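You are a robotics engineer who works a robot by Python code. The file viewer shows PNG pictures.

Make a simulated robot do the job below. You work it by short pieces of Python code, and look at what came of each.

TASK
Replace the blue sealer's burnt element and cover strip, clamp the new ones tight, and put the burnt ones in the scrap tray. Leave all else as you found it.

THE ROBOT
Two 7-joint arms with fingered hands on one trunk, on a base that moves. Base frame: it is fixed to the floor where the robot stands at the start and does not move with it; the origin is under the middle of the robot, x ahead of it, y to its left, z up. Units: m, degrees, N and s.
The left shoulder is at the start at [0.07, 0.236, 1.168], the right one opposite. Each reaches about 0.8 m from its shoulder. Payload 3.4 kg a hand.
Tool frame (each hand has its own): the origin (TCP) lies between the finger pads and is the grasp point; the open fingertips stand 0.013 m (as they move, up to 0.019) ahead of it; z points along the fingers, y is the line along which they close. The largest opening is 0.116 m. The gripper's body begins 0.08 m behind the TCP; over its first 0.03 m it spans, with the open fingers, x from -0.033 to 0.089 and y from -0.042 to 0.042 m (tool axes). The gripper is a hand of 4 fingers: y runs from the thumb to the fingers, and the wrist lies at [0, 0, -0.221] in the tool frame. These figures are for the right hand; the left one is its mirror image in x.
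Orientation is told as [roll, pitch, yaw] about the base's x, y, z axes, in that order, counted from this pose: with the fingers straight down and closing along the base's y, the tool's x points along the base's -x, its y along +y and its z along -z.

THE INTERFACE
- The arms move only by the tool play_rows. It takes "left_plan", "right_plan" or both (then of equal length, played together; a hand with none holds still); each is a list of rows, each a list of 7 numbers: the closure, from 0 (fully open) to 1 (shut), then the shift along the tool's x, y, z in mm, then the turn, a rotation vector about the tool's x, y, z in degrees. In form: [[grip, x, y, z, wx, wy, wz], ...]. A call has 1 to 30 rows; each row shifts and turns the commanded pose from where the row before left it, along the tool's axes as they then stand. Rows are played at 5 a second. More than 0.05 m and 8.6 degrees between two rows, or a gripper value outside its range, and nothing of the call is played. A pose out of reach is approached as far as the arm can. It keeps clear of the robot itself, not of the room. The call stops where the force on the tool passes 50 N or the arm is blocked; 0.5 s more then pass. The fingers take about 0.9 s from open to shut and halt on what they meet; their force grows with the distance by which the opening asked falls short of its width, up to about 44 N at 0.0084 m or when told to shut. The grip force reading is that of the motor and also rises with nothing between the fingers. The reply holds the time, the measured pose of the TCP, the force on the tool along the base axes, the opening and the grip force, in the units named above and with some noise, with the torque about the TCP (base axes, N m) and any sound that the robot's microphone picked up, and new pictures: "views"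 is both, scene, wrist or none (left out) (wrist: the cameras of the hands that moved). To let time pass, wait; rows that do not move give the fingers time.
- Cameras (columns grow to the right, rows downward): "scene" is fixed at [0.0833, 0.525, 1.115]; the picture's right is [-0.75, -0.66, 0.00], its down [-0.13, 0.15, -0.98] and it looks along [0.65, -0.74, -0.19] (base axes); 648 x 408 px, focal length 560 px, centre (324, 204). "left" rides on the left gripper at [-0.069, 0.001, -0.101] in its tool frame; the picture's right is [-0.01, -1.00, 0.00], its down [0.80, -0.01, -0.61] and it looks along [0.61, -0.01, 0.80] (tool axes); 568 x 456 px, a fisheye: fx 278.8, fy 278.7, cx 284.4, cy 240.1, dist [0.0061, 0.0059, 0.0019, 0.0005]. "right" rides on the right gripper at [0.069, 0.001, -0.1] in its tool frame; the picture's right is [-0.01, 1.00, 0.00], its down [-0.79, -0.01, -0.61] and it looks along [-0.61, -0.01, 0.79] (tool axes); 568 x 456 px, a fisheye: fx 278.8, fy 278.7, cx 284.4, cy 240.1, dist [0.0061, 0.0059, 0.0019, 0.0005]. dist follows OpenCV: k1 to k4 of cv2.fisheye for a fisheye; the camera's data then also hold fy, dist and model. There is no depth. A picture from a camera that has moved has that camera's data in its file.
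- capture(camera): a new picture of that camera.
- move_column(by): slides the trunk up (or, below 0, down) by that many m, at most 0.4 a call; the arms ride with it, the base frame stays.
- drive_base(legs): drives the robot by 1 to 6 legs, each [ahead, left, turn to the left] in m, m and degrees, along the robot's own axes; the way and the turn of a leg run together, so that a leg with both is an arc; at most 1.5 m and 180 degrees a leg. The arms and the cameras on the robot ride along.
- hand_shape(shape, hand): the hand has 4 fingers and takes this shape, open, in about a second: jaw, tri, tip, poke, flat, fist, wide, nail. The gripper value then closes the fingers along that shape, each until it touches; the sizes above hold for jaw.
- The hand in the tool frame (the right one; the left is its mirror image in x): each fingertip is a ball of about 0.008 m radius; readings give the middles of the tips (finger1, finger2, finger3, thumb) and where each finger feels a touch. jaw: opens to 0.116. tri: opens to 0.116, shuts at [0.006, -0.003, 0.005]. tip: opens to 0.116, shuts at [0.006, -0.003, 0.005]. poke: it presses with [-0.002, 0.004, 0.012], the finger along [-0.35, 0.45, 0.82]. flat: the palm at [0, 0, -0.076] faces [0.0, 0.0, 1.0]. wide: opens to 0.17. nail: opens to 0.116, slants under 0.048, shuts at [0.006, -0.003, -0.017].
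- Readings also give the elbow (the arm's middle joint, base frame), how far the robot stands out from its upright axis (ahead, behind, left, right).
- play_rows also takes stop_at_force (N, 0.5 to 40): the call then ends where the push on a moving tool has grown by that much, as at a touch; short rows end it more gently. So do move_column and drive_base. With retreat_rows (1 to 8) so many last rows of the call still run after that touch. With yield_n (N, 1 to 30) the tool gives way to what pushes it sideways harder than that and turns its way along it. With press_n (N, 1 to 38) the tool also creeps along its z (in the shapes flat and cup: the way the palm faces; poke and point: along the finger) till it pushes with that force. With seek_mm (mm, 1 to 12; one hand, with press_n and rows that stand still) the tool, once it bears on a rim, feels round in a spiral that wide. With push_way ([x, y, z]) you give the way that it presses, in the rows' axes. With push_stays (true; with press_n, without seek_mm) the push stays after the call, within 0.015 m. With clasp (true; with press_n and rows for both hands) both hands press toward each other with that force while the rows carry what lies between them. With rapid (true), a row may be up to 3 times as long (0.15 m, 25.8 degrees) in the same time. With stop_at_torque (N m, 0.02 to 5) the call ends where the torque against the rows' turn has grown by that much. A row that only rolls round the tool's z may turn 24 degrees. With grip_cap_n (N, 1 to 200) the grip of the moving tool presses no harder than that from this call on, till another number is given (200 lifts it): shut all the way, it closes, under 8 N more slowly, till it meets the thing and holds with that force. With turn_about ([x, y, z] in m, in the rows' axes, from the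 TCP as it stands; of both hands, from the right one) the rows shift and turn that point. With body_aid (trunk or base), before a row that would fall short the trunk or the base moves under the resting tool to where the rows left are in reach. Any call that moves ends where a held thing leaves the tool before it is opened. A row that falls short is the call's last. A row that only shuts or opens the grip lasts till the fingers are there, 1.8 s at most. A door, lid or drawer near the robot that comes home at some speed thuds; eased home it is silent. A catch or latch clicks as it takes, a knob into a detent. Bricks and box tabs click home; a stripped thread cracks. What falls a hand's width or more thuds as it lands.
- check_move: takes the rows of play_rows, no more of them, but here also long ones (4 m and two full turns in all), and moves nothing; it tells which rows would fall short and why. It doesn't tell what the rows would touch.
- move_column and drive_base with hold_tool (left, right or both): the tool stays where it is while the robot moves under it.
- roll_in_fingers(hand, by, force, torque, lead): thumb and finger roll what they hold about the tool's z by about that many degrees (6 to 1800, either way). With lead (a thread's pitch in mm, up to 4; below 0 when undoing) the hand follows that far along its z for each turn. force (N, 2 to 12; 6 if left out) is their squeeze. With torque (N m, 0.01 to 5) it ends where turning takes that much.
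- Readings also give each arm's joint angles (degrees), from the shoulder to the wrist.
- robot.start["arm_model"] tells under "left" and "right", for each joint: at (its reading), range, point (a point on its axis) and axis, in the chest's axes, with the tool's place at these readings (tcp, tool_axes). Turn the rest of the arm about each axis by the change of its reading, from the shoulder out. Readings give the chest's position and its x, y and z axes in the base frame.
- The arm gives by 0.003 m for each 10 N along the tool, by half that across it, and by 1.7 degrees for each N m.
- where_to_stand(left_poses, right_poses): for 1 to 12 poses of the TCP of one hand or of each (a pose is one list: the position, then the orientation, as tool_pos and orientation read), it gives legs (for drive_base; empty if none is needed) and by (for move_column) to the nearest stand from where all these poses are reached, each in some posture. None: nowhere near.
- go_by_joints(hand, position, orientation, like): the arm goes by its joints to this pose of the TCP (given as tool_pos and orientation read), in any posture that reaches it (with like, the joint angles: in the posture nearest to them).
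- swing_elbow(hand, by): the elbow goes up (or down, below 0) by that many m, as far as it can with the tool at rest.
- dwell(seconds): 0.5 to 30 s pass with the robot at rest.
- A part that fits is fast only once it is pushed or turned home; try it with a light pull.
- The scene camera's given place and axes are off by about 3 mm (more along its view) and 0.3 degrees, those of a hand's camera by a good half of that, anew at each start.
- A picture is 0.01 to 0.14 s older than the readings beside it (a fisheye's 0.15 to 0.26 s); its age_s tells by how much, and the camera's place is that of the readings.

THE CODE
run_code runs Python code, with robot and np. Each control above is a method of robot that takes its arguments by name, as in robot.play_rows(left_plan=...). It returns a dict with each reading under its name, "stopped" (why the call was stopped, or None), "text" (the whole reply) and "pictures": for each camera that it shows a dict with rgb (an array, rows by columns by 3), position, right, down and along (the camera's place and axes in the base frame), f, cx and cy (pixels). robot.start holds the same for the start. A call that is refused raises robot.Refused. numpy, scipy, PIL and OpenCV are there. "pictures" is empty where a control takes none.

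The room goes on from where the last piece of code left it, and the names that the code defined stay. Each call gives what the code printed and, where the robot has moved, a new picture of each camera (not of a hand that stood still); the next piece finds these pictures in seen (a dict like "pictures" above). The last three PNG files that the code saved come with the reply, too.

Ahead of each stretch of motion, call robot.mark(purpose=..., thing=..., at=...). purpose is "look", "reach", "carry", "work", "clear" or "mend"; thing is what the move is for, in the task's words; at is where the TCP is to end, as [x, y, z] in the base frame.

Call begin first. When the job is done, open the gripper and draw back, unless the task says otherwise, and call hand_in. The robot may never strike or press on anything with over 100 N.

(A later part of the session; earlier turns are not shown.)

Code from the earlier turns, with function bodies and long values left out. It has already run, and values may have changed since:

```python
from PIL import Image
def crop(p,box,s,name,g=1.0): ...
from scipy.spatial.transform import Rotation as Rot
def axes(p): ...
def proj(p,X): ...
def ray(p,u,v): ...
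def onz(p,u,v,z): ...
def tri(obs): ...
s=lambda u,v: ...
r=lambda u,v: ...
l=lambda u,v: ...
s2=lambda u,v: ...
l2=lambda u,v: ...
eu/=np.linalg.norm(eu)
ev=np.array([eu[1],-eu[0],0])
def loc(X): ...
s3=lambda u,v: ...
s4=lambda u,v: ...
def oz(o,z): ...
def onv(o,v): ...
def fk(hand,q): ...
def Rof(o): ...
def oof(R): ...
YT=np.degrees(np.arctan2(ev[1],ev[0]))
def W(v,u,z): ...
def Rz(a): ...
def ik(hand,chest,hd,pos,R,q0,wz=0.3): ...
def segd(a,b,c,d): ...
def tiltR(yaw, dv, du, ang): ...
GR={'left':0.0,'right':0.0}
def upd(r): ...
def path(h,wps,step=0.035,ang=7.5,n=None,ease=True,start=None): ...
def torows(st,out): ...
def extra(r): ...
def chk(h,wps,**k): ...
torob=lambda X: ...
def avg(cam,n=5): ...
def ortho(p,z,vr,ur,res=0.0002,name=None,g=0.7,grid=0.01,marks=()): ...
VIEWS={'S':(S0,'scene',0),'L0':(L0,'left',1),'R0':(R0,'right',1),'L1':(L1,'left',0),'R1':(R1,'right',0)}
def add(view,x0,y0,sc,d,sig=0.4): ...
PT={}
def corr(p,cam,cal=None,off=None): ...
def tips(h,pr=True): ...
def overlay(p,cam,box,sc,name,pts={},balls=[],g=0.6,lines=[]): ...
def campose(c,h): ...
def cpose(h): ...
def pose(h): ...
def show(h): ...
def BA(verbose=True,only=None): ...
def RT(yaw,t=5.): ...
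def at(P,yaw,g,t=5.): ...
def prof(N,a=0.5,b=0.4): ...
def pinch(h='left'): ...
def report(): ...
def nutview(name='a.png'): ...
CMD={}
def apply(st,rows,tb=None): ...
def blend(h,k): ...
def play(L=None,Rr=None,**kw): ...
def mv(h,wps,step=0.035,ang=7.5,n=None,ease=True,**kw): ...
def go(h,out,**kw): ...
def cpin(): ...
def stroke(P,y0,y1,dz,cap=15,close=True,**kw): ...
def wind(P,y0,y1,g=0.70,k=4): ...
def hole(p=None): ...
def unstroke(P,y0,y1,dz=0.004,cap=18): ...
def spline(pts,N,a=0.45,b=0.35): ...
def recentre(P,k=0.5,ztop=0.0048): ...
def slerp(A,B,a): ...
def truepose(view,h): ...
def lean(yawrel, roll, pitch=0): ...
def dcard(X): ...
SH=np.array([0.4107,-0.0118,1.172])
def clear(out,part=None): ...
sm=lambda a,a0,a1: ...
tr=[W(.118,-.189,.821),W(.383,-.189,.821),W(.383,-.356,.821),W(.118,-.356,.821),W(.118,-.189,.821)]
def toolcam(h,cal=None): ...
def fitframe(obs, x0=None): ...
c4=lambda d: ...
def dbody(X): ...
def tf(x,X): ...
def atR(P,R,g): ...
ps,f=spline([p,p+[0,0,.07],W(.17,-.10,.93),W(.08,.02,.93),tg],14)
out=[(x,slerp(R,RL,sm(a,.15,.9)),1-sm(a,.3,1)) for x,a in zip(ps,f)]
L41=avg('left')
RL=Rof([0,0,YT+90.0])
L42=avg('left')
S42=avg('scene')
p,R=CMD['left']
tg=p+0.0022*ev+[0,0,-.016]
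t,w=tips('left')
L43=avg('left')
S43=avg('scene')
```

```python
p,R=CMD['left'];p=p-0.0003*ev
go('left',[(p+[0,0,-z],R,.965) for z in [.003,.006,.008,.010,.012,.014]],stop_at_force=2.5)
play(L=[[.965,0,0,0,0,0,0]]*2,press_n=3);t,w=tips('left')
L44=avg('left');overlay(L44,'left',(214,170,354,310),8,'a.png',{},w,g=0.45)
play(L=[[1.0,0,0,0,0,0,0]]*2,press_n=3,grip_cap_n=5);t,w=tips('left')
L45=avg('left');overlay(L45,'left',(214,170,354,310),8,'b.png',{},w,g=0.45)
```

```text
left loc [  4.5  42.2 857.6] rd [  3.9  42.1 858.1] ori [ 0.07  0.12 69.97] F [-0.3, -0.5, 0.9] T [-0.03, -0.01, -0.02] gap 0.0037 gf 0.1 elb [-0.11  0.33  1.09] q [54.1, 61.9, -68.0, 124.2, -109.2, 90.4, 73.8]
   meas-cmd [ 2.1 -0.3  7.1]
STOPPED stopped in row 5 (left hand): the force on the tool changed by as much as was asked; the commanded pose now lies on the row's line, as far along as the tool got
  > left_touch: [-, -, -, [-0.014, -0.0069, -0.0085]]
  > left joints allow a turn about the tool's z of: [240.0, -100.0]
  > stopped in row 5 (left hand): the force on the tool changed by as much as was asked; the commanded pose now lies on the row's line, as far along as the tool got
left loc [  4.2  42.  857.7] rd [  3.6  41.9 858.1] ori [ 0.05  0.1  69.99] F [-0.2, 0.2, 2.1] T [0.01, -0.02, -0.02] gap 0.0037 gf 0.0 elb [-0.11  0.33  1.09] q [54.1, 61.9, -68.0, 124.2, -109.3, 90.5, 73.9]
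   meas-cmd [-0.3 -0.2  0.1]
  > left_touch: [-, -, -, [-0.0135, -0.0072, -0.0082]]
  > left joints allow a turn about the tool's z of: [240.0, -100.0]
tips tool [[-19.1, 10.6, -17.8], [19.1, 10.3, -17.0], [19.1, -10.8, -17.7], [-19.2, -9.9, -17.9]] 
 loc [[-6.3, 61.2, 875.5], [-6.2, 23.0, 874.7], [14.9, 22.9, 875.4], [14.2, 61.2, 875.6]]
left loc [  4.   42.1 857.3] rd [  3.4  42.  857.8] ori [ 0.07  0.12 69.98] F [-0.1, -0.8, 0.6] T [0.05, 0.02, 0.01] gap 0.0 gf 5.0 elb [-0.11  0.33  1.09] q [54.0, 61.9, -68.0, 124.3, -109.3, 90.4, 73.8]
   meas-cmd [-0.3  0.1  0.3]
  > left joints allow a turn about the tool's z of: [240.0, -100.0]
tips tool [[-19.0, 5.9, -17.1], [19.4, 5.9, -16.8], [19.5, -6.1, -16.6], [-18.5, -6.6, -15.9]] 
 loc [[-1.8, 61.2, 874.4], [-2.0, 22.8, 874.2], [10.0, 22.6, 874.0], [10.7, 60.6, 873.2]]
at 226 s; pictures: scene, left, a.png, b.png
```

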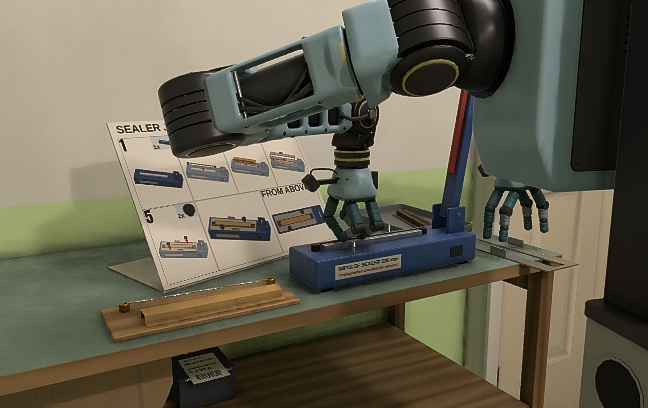

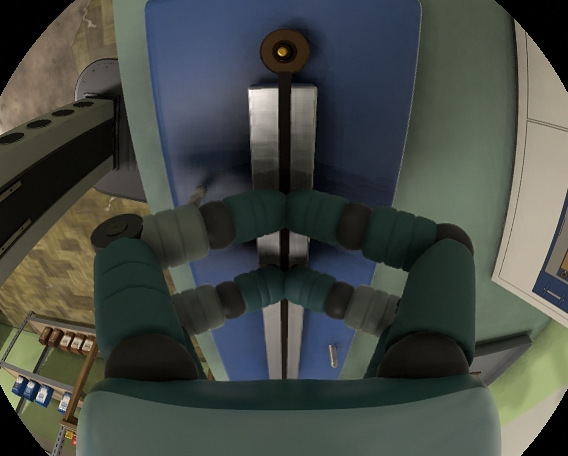

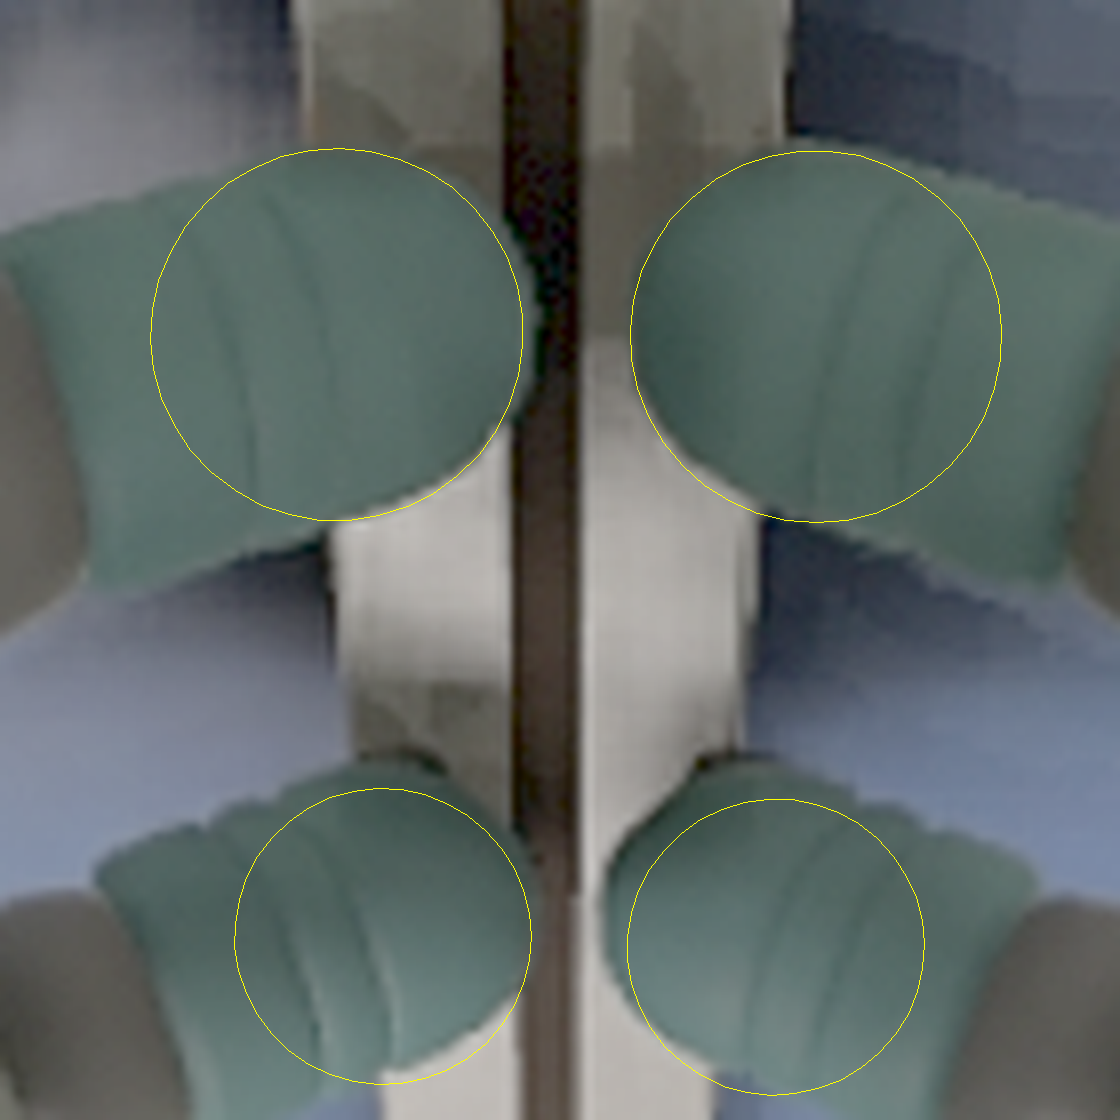

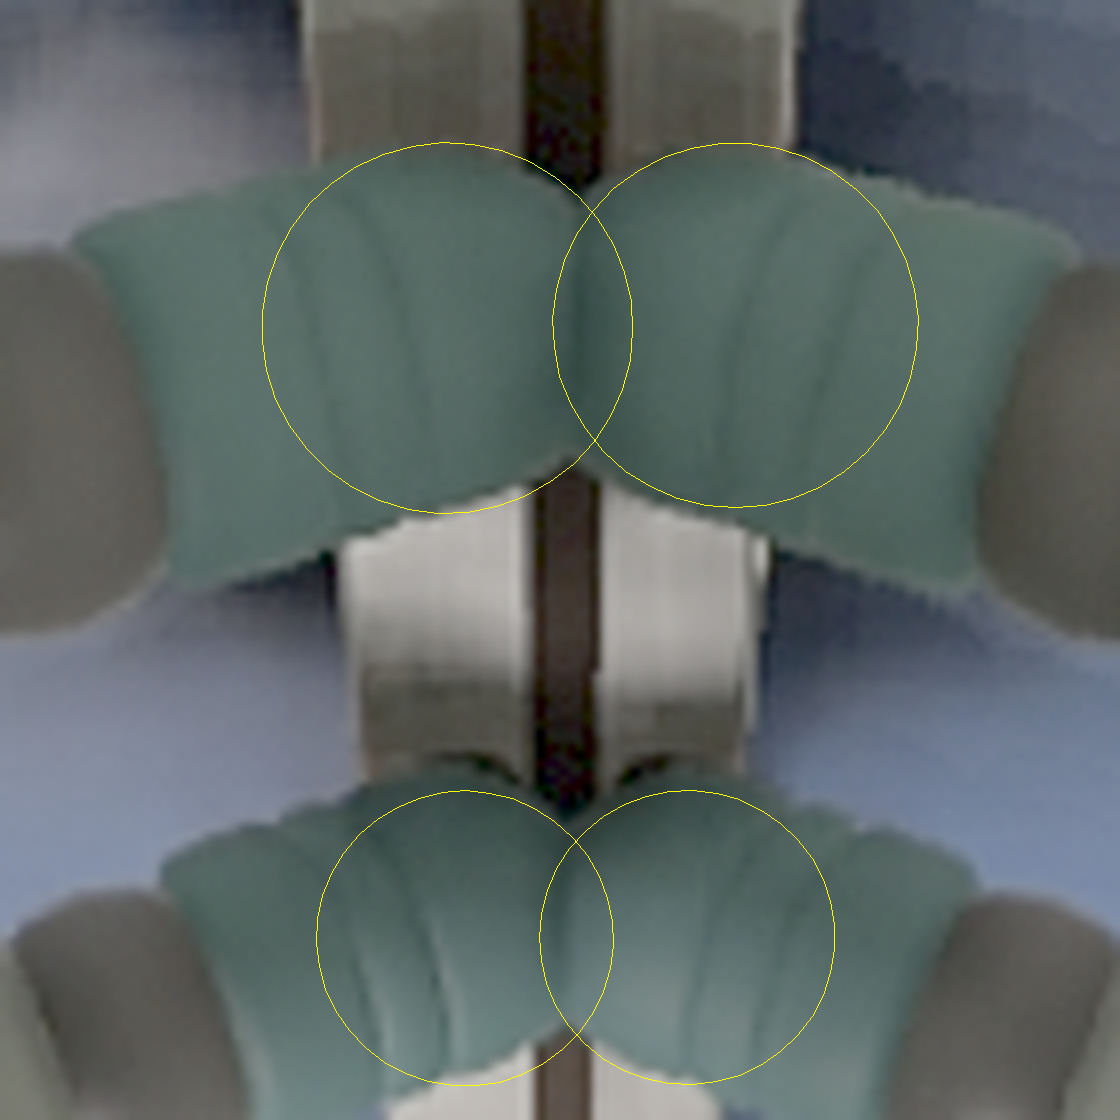

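```python
play(L=[[1.0,0,0,0,0,0,0]]*4,press_n=3,grip_cap_n=15);t,w=tips('left')
L45=avg('left');overlay(L45,'left',(214,170,354,310),8,'b.png',{},w,g=0.45)
```

```text
left loc [  3.2  43.1 856. ] rd [  3.   42.3 856.6] ori [-0.04  0.08 70.13] F [1.4, 1.3, 4.3] T [-0.04, 0.02, -0.01] gap 0.0 gf 15.4 elb [-0.11  0.33  1.09] q [54.0, 61.9, -68.1, 124.3, -109.4, 90.3, 74.0]
   meas-cmd [-0.8  1.  -1.3]
  > left joints allow a turn about the tool's z of: [240.0, -100.0]
tips tool [[-18.7, 6.0, -18.7], [18.7, 6.1, -17.8], [18.7, -5.9, -18.1], [-18.9, -4.6, -17.3]] 
 loc [[-2.8, 61.9, 874.6], [-3.0, 24.5, 873.8], [9.0, 24.4, 874.1], [7.8, 62.0, 873.3]]
at 227 s; pictures: scene, b.png
```

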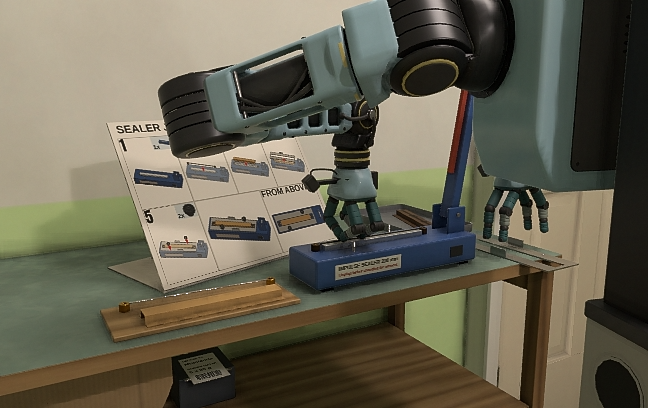

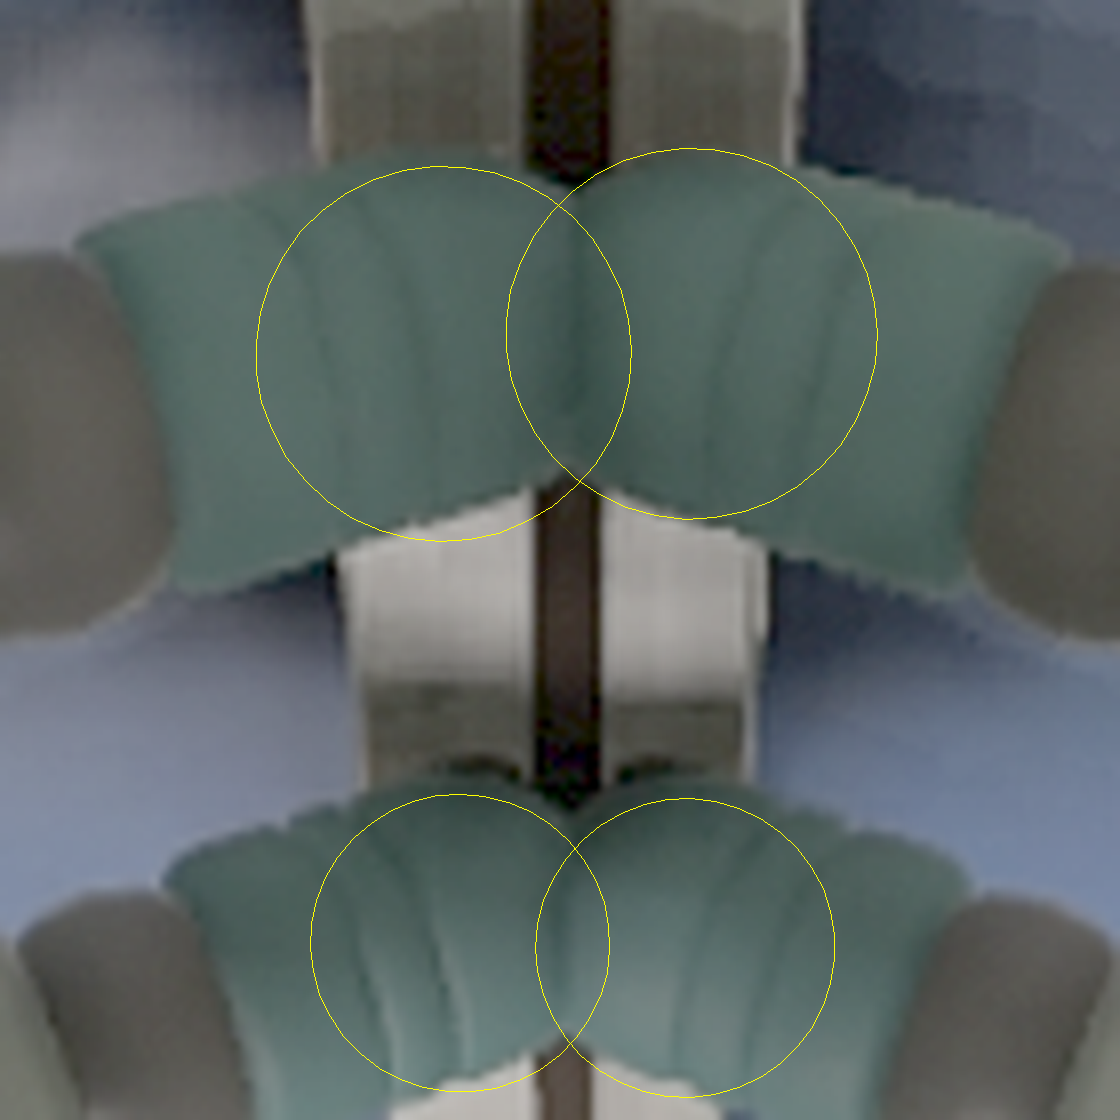

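```python
p,R=CMD['left']
robot.mark(purpose='carry',thing="the burnt element, off its posts",at=(p+[0,0,.03]).tolist())
go('left',[(p+[0,0,z],R,1.0) for z in [.003,.007,.010]]);t,w=tips('left')
L46=avg('left');S46=avg('scene');overlay(L46,'left',(214,170,354,310),8,'b.png',{},w,g=0.45);crop(S46,(305,205,435,260),10,'a.png',0.6)
```

```text
left loc [  3.   42.1 865.5] rd [  3.1  41.  866.2] ori [ 0.12  0.1  70.12] F [-0.9, 0.4, -1.1] T [-0.01, -0.01, 0.05] gap 0.0 gf 15.2 elb [-0.11  0.33  1.09] q [54.8, 62.3, -67.2, 124.9, -108.1, 91.4, 74.1]
   meas-cmd [-0.  -0.8  0.8]
  > left joints allow a turn about the tool's z of: [240.0, -100.0]
tips tool [[-18.7, 6.0, -18.7], [18.7, 6.1, -17.8], [18.7, -5.9, -18.1], [-18.9, -4.6, -17.3]] 
 loc [[-2.9, 60.8, 884.2], [-3.1, 23.4, 883.3], [8.9, 23.4, 883.6], [7.7, 61.0, 882.8]]
at 228 s; pictures: scene, left, b.png, a.png
```

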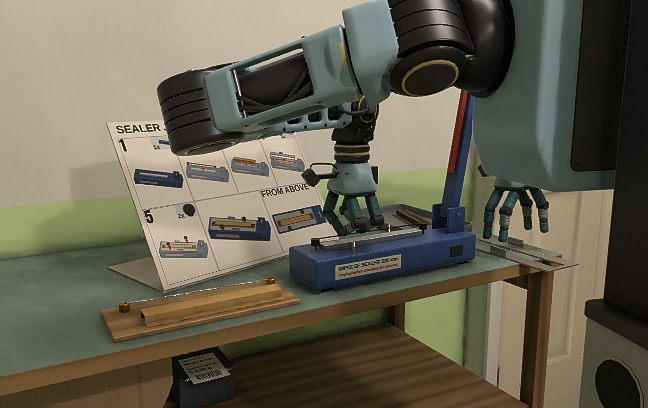

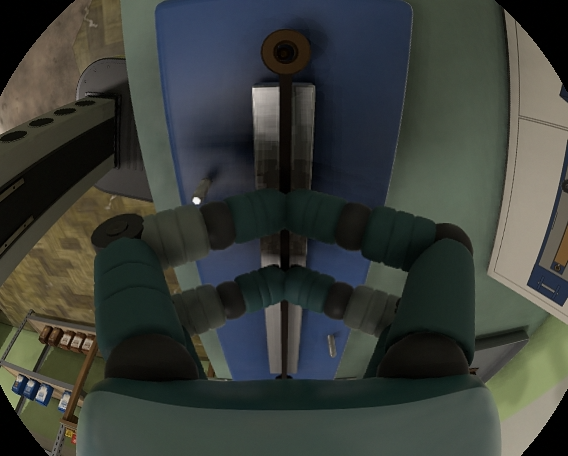

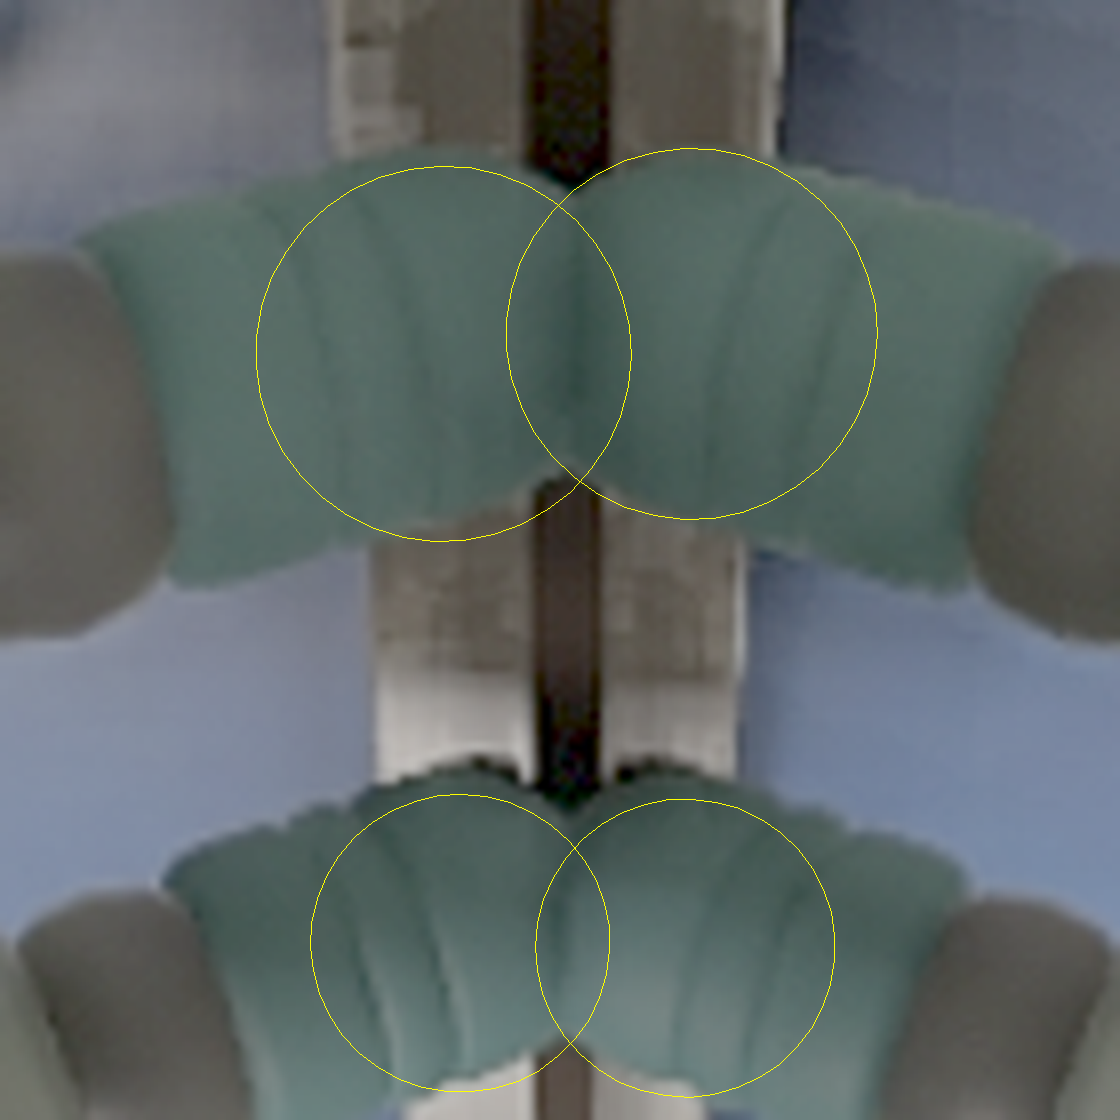

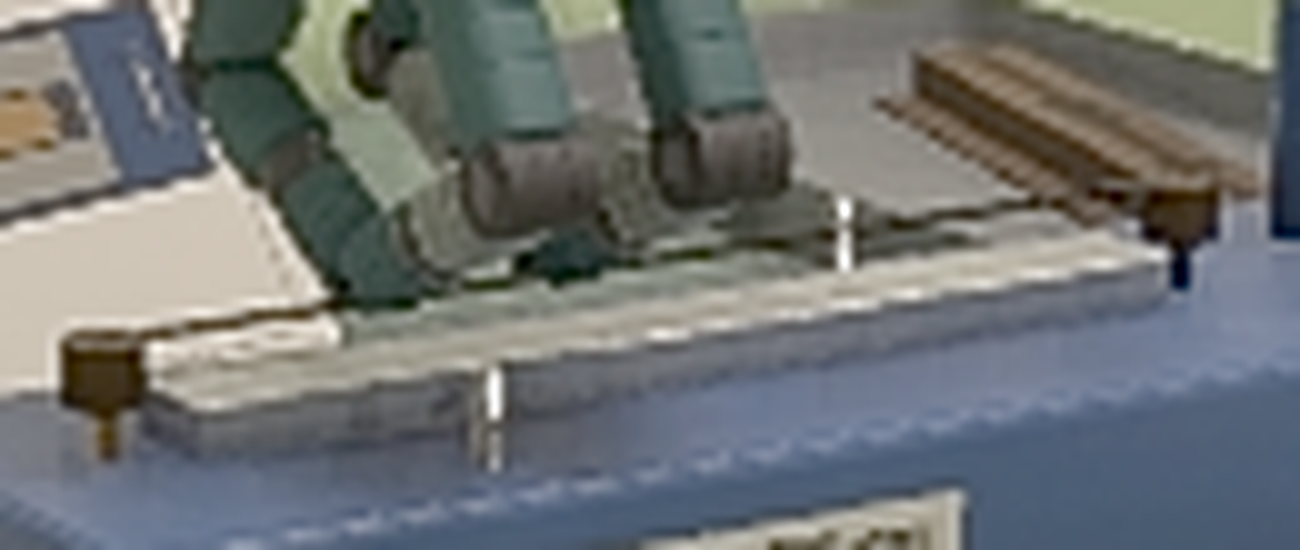

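```python
VIEWS['L46']=(L46,'left',0);TEACH=(CMD['left'][0].copy(),CMD['left'][1].copy())
ELM=[[-.070,0,.001],[.155,0,.001],[-.077,0,-.01],[.162,0,-.01]]
for yr,ro,pi,u_ in [(170,24,2,-.222),(170,24,4,-.222),(168,26,3,-.224),(165,24,4,-.226)]:
    R_=lean(yr,ro,pi);P_=W(.203,u_,.819)
    p,R=CMD['left'];rv=Rot.from_matrix(R.T@R_).as_rotvec()
    print(yr,ro,pi,'reach %.3f'%np.linalg.norm(P_-0.221*R_[:,2]-SH),[(1000*loc(P_+R_@np.array(e))).round(0).tolist() for e in ELM+[[-.019,-.055,-.045]]])
    print('  ',robot.check_move(left_plan=[[1]+list(1000*R.T@(P_-p))+list(np.degrees(rv))])['text'].split('\n')[0])
```

```text
170 24 2 reach 0.591 [[134.0, -211.0, 816.0], [356.0, -247.0, 823.0], [127.0, -206.0, 826.0], [363.0, -244.0, 833.0], [195.0, -151.0, 837.0]]
   left hand would fall short: row 1 (row 1: the arm is stretched; short by 0.016 m and 4.0 degrees; the last pose is in reach with the trunk moved by -0.05 m; with body_aid the robot looks for a place from which the rows are in reach)
170 24 4 reach 0.584 [[134.0, -212.0, 814.0], [356.0, -245.0, 828.0], [127.0, -207.0, 823.0], [363.0, -241.0, 838.0], [193.0, -151.0, 836.0]]
   left hand would fall short: row 1 (row 1: the arm is stretched; short by 0.006 m and 1.0 degrees; the last pose is in reach with the trunk moved by -0.05 m; with body_aid the robot looks for a place from which the rows are in reach)
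168 26 3 reach 0.590 [[134.0, -211.0, 815.0], [355.0, -253.0, 825.0], [128.0, -205.0, 824.0], [362.0, -250.0, 836.0], [196.0, -152.0, 834.0]]
   left hand would fall short: row 1 (row 1: the arm is stretched; short by 0.015 m and 3.0 degrees; the last pose is in reach with the trunk moved by -0.05 m; with body_aid the robot looks for a place from which the rows are in reach)
165 24 4 reach 0.592 [[135.0, -210.0, 814.0], [353.0, -262.0, 828.0], [129.0, -204.0, 823.0], [361.0, -259.0, 838.0], [199.0, -155.0, 836.0]]
   left hand would fall short: row 1 (row 1: the arm is stretched; short by 0.019 m and 4.0 degrees; the last pose is in reach with the trunk moved by -0.05 m; with body_aid the robot looks for a place from which the rows are in reach)
at 228 s; pictures: scene
```

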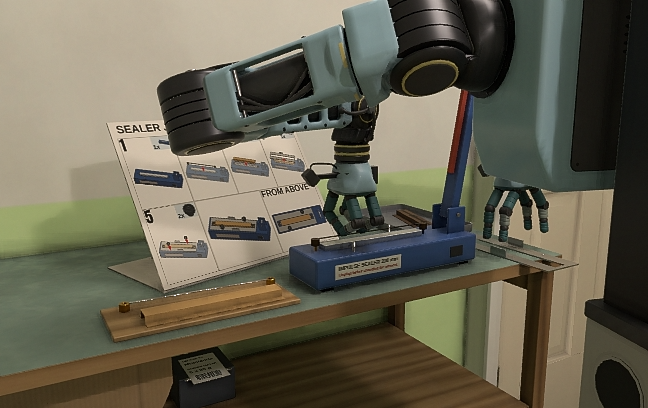

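```python
TE=W(.207,-.218,.818)
p,R=CMD['left']
pre=[(p+[0,0,.008],R,1.0),(p+[0,0,.018]+.002*ev,R,1.0)]
p1=pre[-1][0];ps,f=spline([p1,W(.08,.04,.905),W(.17,-.07,.89),W(.207,-.21,.88),TE+[0,0,.014]],19,0.5,0.3)
out=pre+[(x,lean(90+86*np.clip((a-.06)/.82,0,1),23*sm(a,.35,.95),6*sm(a,.4,.95)),1.0) for x,a in zip(ps,f)]
clear(out[::2],ELM);rows=torows(CMD['left'],out);print(np.linalg.norm(np.array(rows)[:,4:],axis=1).round(1))
t_=robot.check_move(left_plan=torows(CMD['left'],out+[(TE,out[-1][1],1.)]))['text'];print(t_)
if t_.startswith('every'):
    robot.mark(purpose='carry',thing="the burnt element, to the scrap tray",at=TE.tolist())
    go('left',out);L47=avg('left');overlay(L47,'left',(100,0,468,400),3.2,'a.png',{},lines=[tr])
```

```text
[  3.  43. 873.] hand-arm 0.181 part-arm 0.053 card 0.132 fore 0.244 reach 0.320 low 0.872
[ 15.  42. 886.] hand-arm 0.178 part-arm 0.056 card 0.129 fore 0.245 reach 0.328 low 0.885
[ 52.  27. 892.] hand-arm 0.160 part-arm 0.087 card 0.108 fore 0.237 reach 0.366 low 0.891
[ 85.   2. 893.] hand-arm 0.134 part-arm 0.142 card 0.090 fore 0.224 reach 0.404 low 0.892
[112. -28. 892.] hand-arm 0.119 part-arm 0.195 card 0.069 fore 0.208 reach 0.441 low 0.891
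[137. -60. 890.] hand-arm 0.125 part-arm 0.185 card 0.052 fore 0.198 reach 0.479 low 0.888
[158. -95. 885.] hand-arm 0.116 part-arm 0.153 card 0.049 fore 0.197 reach 0.510 low 0.882
[ 176. -131.  879.] hand-arm 0.122 part-arm 0.127 card 0.047 fore 0.194 reach 0.528 low 0.873
[ 191. -168.  869.] hand-arm 0.097 part-arm 0.117 card 0.059 fore 0.182 reach 0.539 low 0.862
[ 203. -203.  853.] hand-arm 0.094 part-arm 0.129 card 0.082 fore 0.162 reach 0.554 low 0.845
[ 207. -218.  832.] hand-arm 0.096 part-arm 0.139 card 0.094 fore 0.151 reach 0.569 low 0.824
[0.  0.  0.1 2.5 5.9 5.9 5.9 5.9 5.9 6.  6.2 6.4 6.7 6.9 6.9 6.9 6.7 6.4 1.5 0.1 0. ]
every row is in reach
left fingertips at the last pose, as now bent (base frame): [[0.74, -0.508, 0.836], [0.776, -0.521, 0.84], [0.78, -0.511, 0.835], [0.745, -0.498, 0.832]]
left loc [ 205.6 -218.2  834.2] rd [ 206.4 -218.9  834.6] ori [ 23.05   5.46 158.58] F [0.0, 0.7, 0.1] T [0.01, 0.01, 0.01] gap 0.0 gf 15.2 elb [-0.05  0.06  1.07] q [66.0, 2.8, -58.6, 37.6, -113.5, 68.4, 128.0]
   meas-cmd [-1.4 -0.2  2.2]
  > left joints allow a turn about the tool's z of: [300.0, -40.0]
at 234 s; pictures: scene, left, a.png
```

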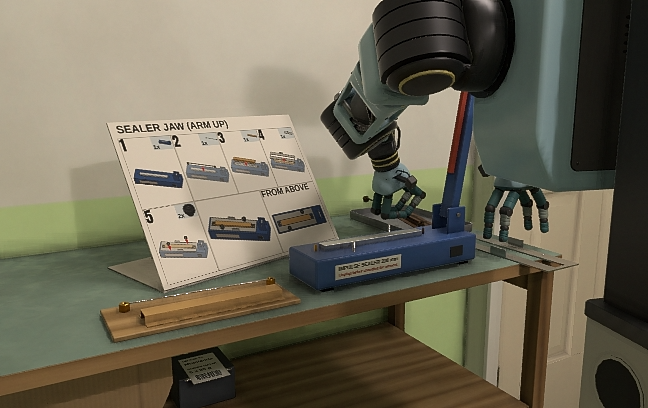

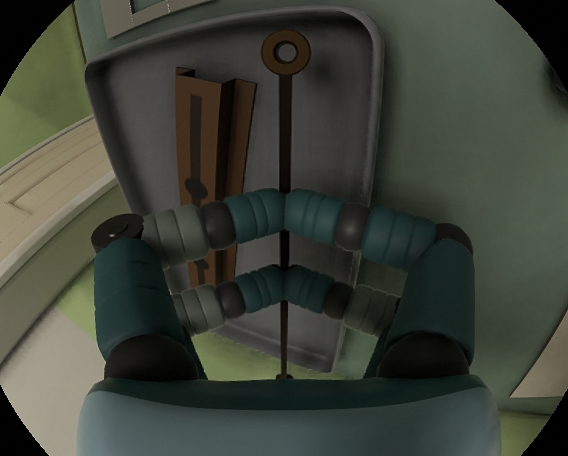

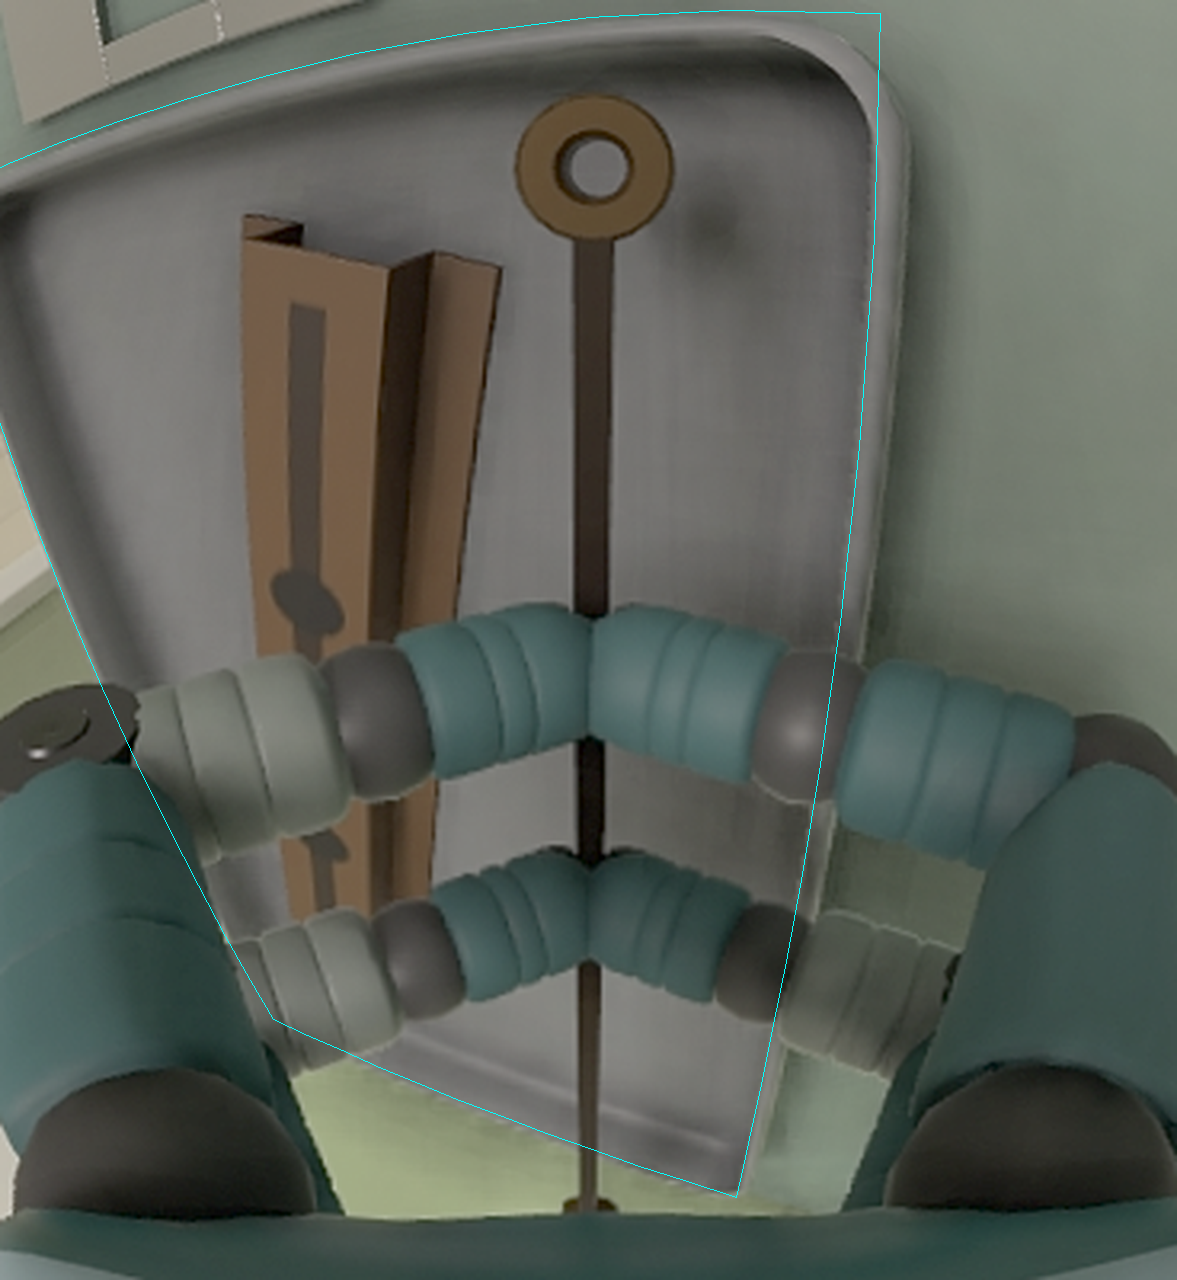

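```python
p,R=CMD['left'];p=p+0.001*ev
go('left',[(p+[0,0,-z],R,1.0) for z in [.004,.008,.011,.013,.0145]],stop_at_force=2)
p,R=CMD['left']
robot.mark(purpose='clear',thing="the burnt element",at=(p+[0,0,.03]).tolist())
go('left',[(p+[0,0,.001],R,.93),(p+[0,0,.002],R,.90),(p+[0,0,.008],R,.90),(p+[0,0,.025]-.004*ev+.004*eu,R,.90)])
L48=avg('left');overlay(L48,'left',(100,0,468,400),3.2,'a.png',{},lines=[tr]);S48=avg('scene');crop(S48,(340,190,470,240),10,'c.png',0.7)
```

```text
left loc [ 208.5 -218.4  818.7] rd [ 206.9 -218.7  819.6] ori [ 23.04   5.56 158.61] F [0.6, 0.4, -1.2] T [-0.02, 0.01, -0.05] gap 0.0 gf 15.2 elb [-0.05  0.05  1.07] q [66.0, 0.8, -58.5, 32.5, -113.0, 66.4, 125.0]
   meas-cmd [ 0.8 -0.3  0.6]
  > left joints allow a turn about the tool's z of: [290.0, -50.0]
left loc [ 204.6 -214.1  844.2] rd [ 204.2 -216.6  843.8] ori [ 23.05   5.55 158.64] F [-0.8, -0.2, -0.2] T [0.02, 0.02, 0.02] gap 0.0117 gf 0.0 elb [-0.04  0.07  1.07] q [65.8, 5.0, -58.8, 42.0, -113.5, 69.9, 130.1]
   meas-cmd [ 0.7 -0.   1. ]
  > left joints allow a turn about the tool's z of: [300.0, -40.0]
at 238 s; pictures: scene, left, a.png, c.png
```

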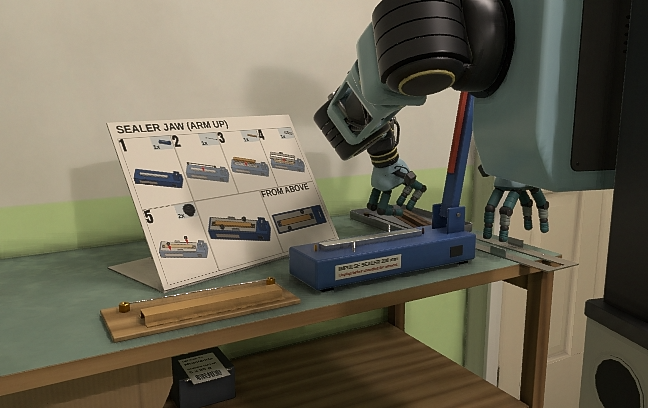

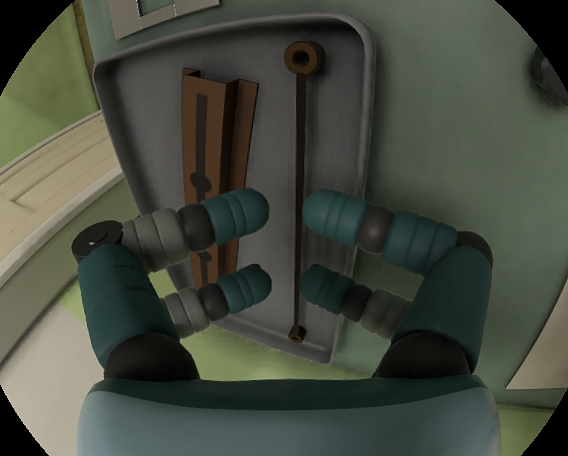

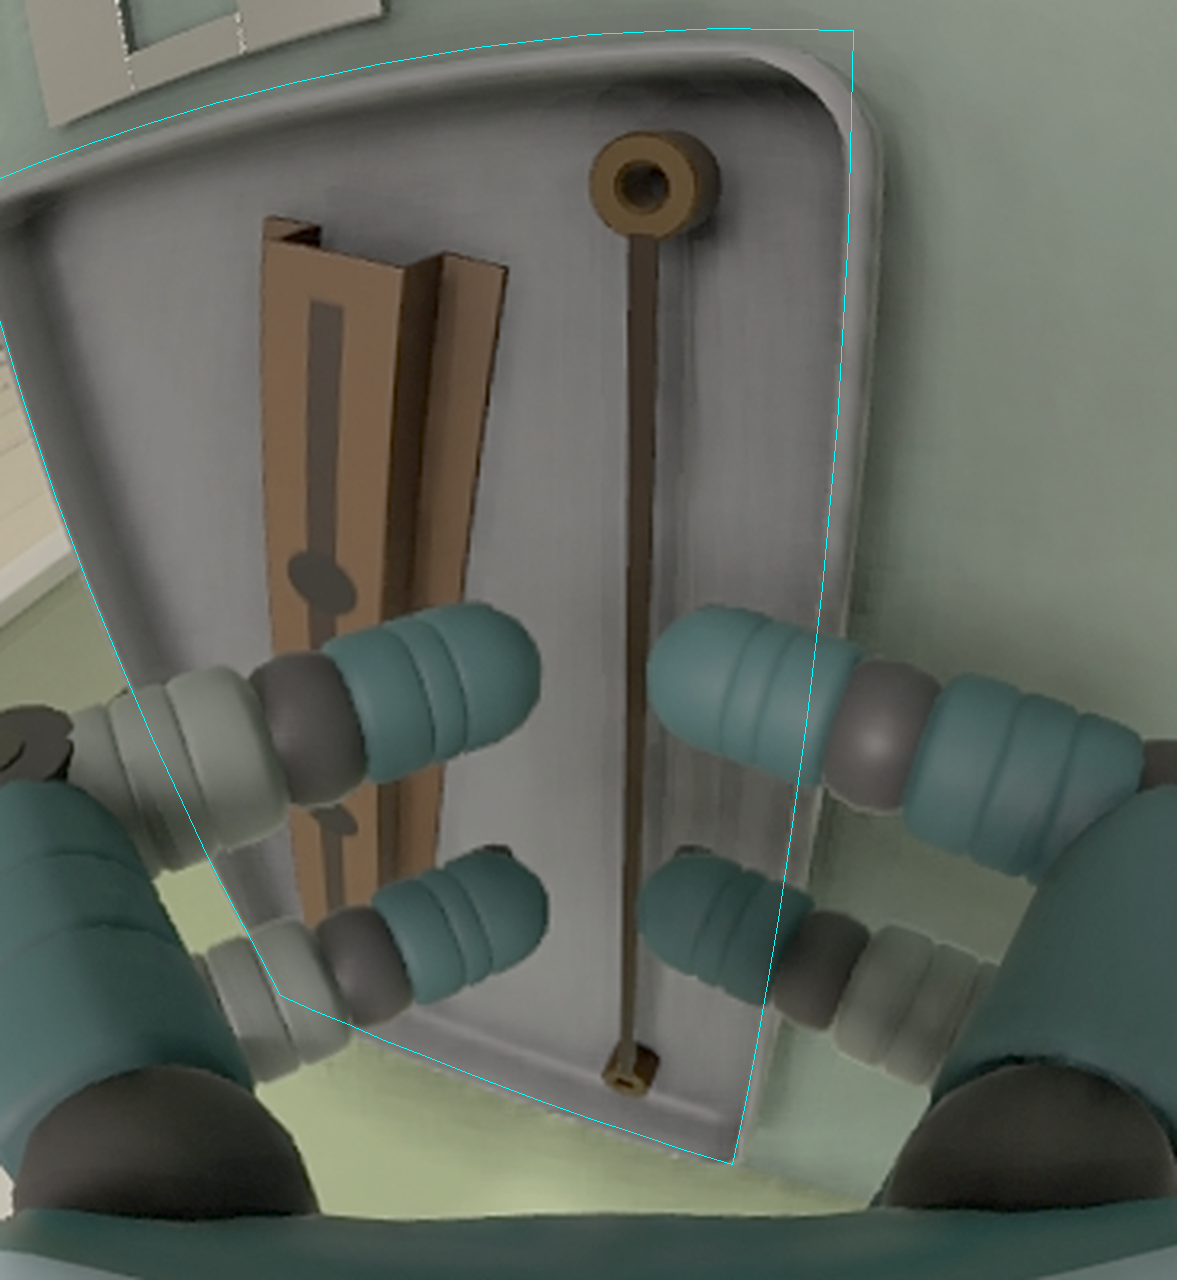

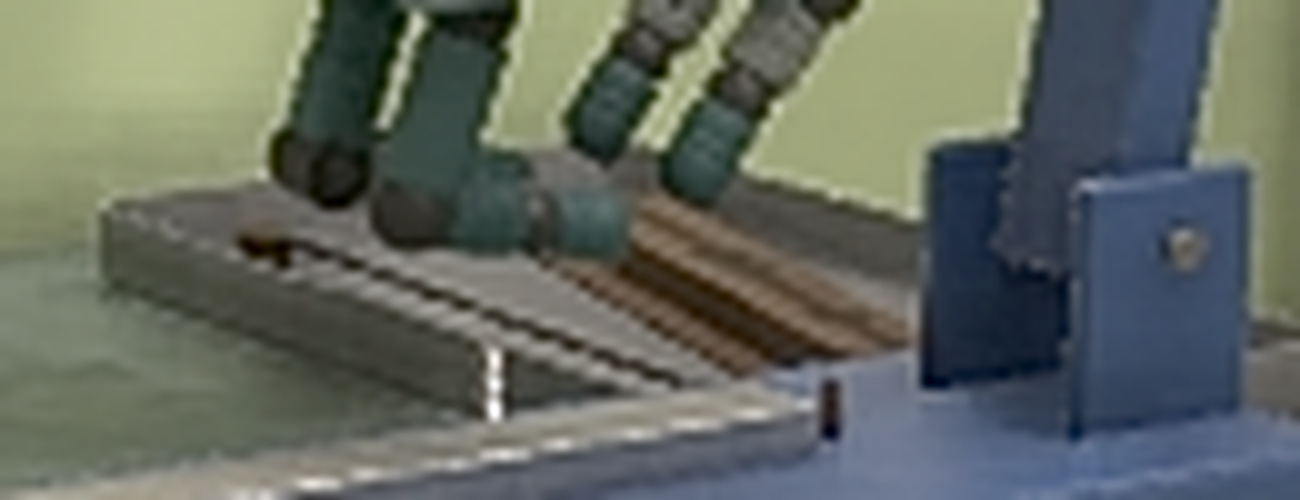

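```python
p,R=CMD['left'];RE=Rof([0,0,YT+89.0]);tg=W(.0125,.3365,.828)
ps,f=spline([p,W(.16,-.16,.95),W(.02,.0,.95),W(.0,.22,.93),W(.0125,.3365,.93),tg],22)
out=[(x,slerp(R,RE,sm(a,.02,.85)*.5+.5*np.clip((a-.02)/.83,0,1)),.90) for x,a in zip(ps,f)]
clear(out[::2]);rows=torows(CMD['left'],out);print(np.linalg.norm(np.array(rows)[:,4:],axis=1).max(),np.linalg.norm(np.array(rows)[:,1:4],axis=1).max())
t_=robot.check_move(left_plan=rows)['text'];print(t_)
if t_.startswith('every'):
    robot.mark(purpose='reach',thing="the new element",at=W(.0125,.3365,.807).tolist())
    go('left',out);L49=avg('left');VIEWS['L49']=(L49,'left',0);t,w=tips('left');overlay(L49,'left',(184,0,384,390),3.5,'a.png',PT,w)
```

```text
[ 199. -207.  855.] hand-arm 0.089 part-arm 0.089 card 0.087 fore 0.157 reach 0.551 low 0.829
[ 167. -167.  894.] hand-arm 0.076 part-arm 0.076 card 0.078 fore 0.177 reach 0.506 low 0.868
[ 133. -117.  915.] hand-arm 0.090 part-arm 0.090 card 0.087 fore 0.203 reach 0.461 low 0.890
[103. -62. 927.] hand-arm 0.114 part-arm 0.114 card 0.097 fore 0.235 reach 0.422 low 0.904
[ 76.  -4. 933.] hand-arm 0.143 part-arm 0.143 card 0.110 fore 0.270 reach 0.388 low 0.912
[ 53.  56. 935.] hand-arm 0.189 part-arm 0.189 card 0.119 fore 0.310 reach 0.359 low 0.916
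[ 35. 118. 933.] hand-arm 0.248 part-arm 0.248 card 0.122 fore 0.351 reach 0.338 low 0.917
[ 22. 180. 927.] hand-arm 0.314 part-arm 0.314 card 0.112 fore 0.391 reach 0.326 low 0.914
[ 14. 243. 915.] hand-arm 0.380 part-arm 0.380 card 0.094 fore 0.424 reach 0.329 low 0.904
[ 11. 303. 892.] hand-arm 0.439 part-arm 0.439 card 0.069 fore 0.444 reach 0.350 low 0.882
[ 12. 336. 839.] hand-arm 0.473 part-arm 0.473 card 0.033 fore 0.450 reach 0.380 low 0.829
6.564440498815039 32.15044852655018
every row is in reach
left fingertips at the last pose, as now bent (base frame): [[0.758, 0.094, 0.846], [0.745, 0.058, 0.846], [0.771, 0.049, 0.846], [0.784, 0.084, 0.846]]
left loc [ 13.8 337.  828.3] rd [ 12.6 335.6 829. ] ori [ 0.26  0.01 69.26] F [-0.6, -0.9, 0.1] T [0.05, 0.01, 0.03] gap 0.0117 gf 0.0 elb [-0.24  0.4   1.21] q [36.2, 104.7, -66.7, 109.4, -87.8, 58.5, 20.8]
   meas-cmd [1.3 0.5 0.3]
  > left joints allow a turn about the tool's z of: [190.0, -150.0]
tips tool [[-19.3, 14.2, -17.2], [18.5, 14.0, -18.0], [19.1, -14.0, -18.3], [-18.3, -14.1, -18.1]] 
 loc [[-0.0, 356.5, 845.6], [-0.5, 318.7, 846.4], [27.5, 317.6, 846.5], [28.3, 355.0, 846.3]]
at 243 s; pictures: scene, left, a.png
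```

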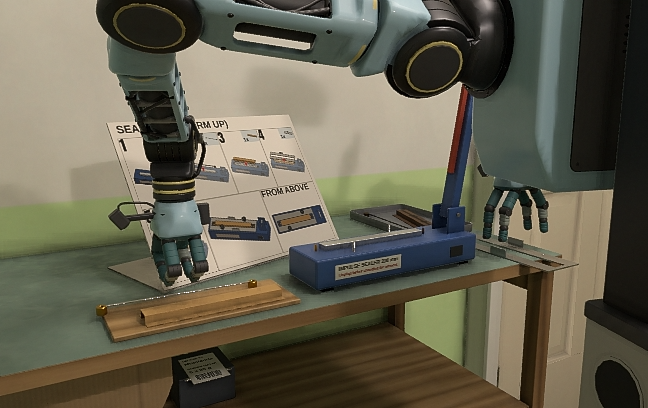

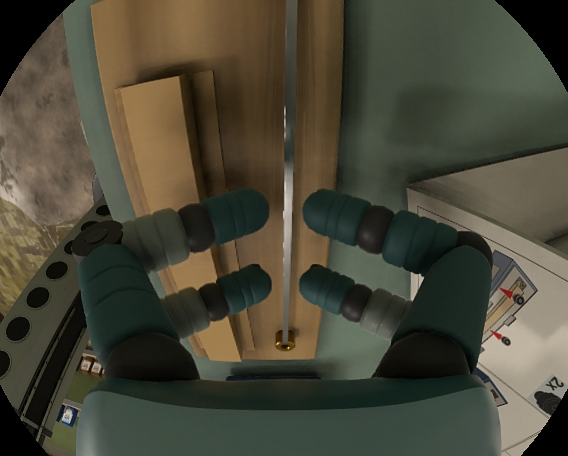

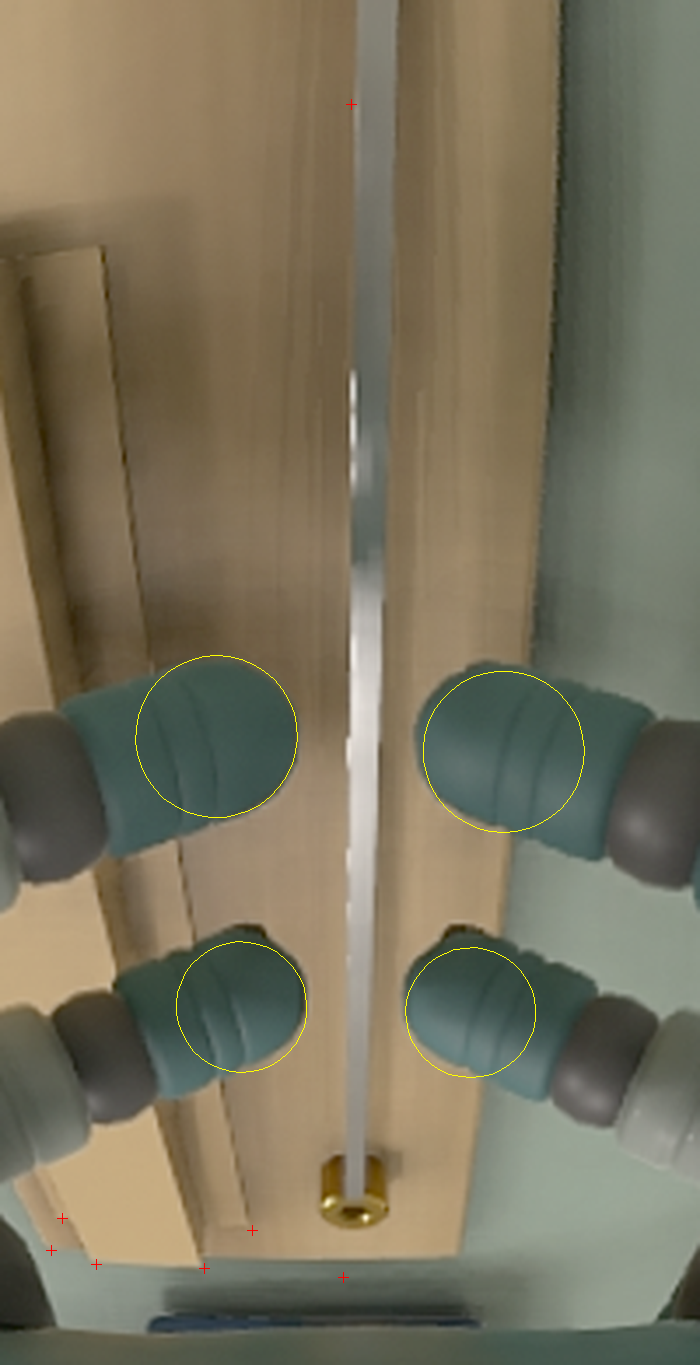

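```python
S49=avg('scene')
a=np.vstack([np.array(crop(x,(85,262,310,350),6,'b.png',0.8)) for x in [S48,S49]]);Image.fromarray(a).save('b.png')
ortho(corr(L49,'left'),0.8179,(-0.09,0.06),(0.17,0.45),0.00025,'a.png')
print(loc(onz(corr(L49,'left'),184+354/3.5,1213/3.5,.8179)))
```

```text
[0.0126 0.2224 0.8179]
at 243 s; pictures: b.png, a.png
```

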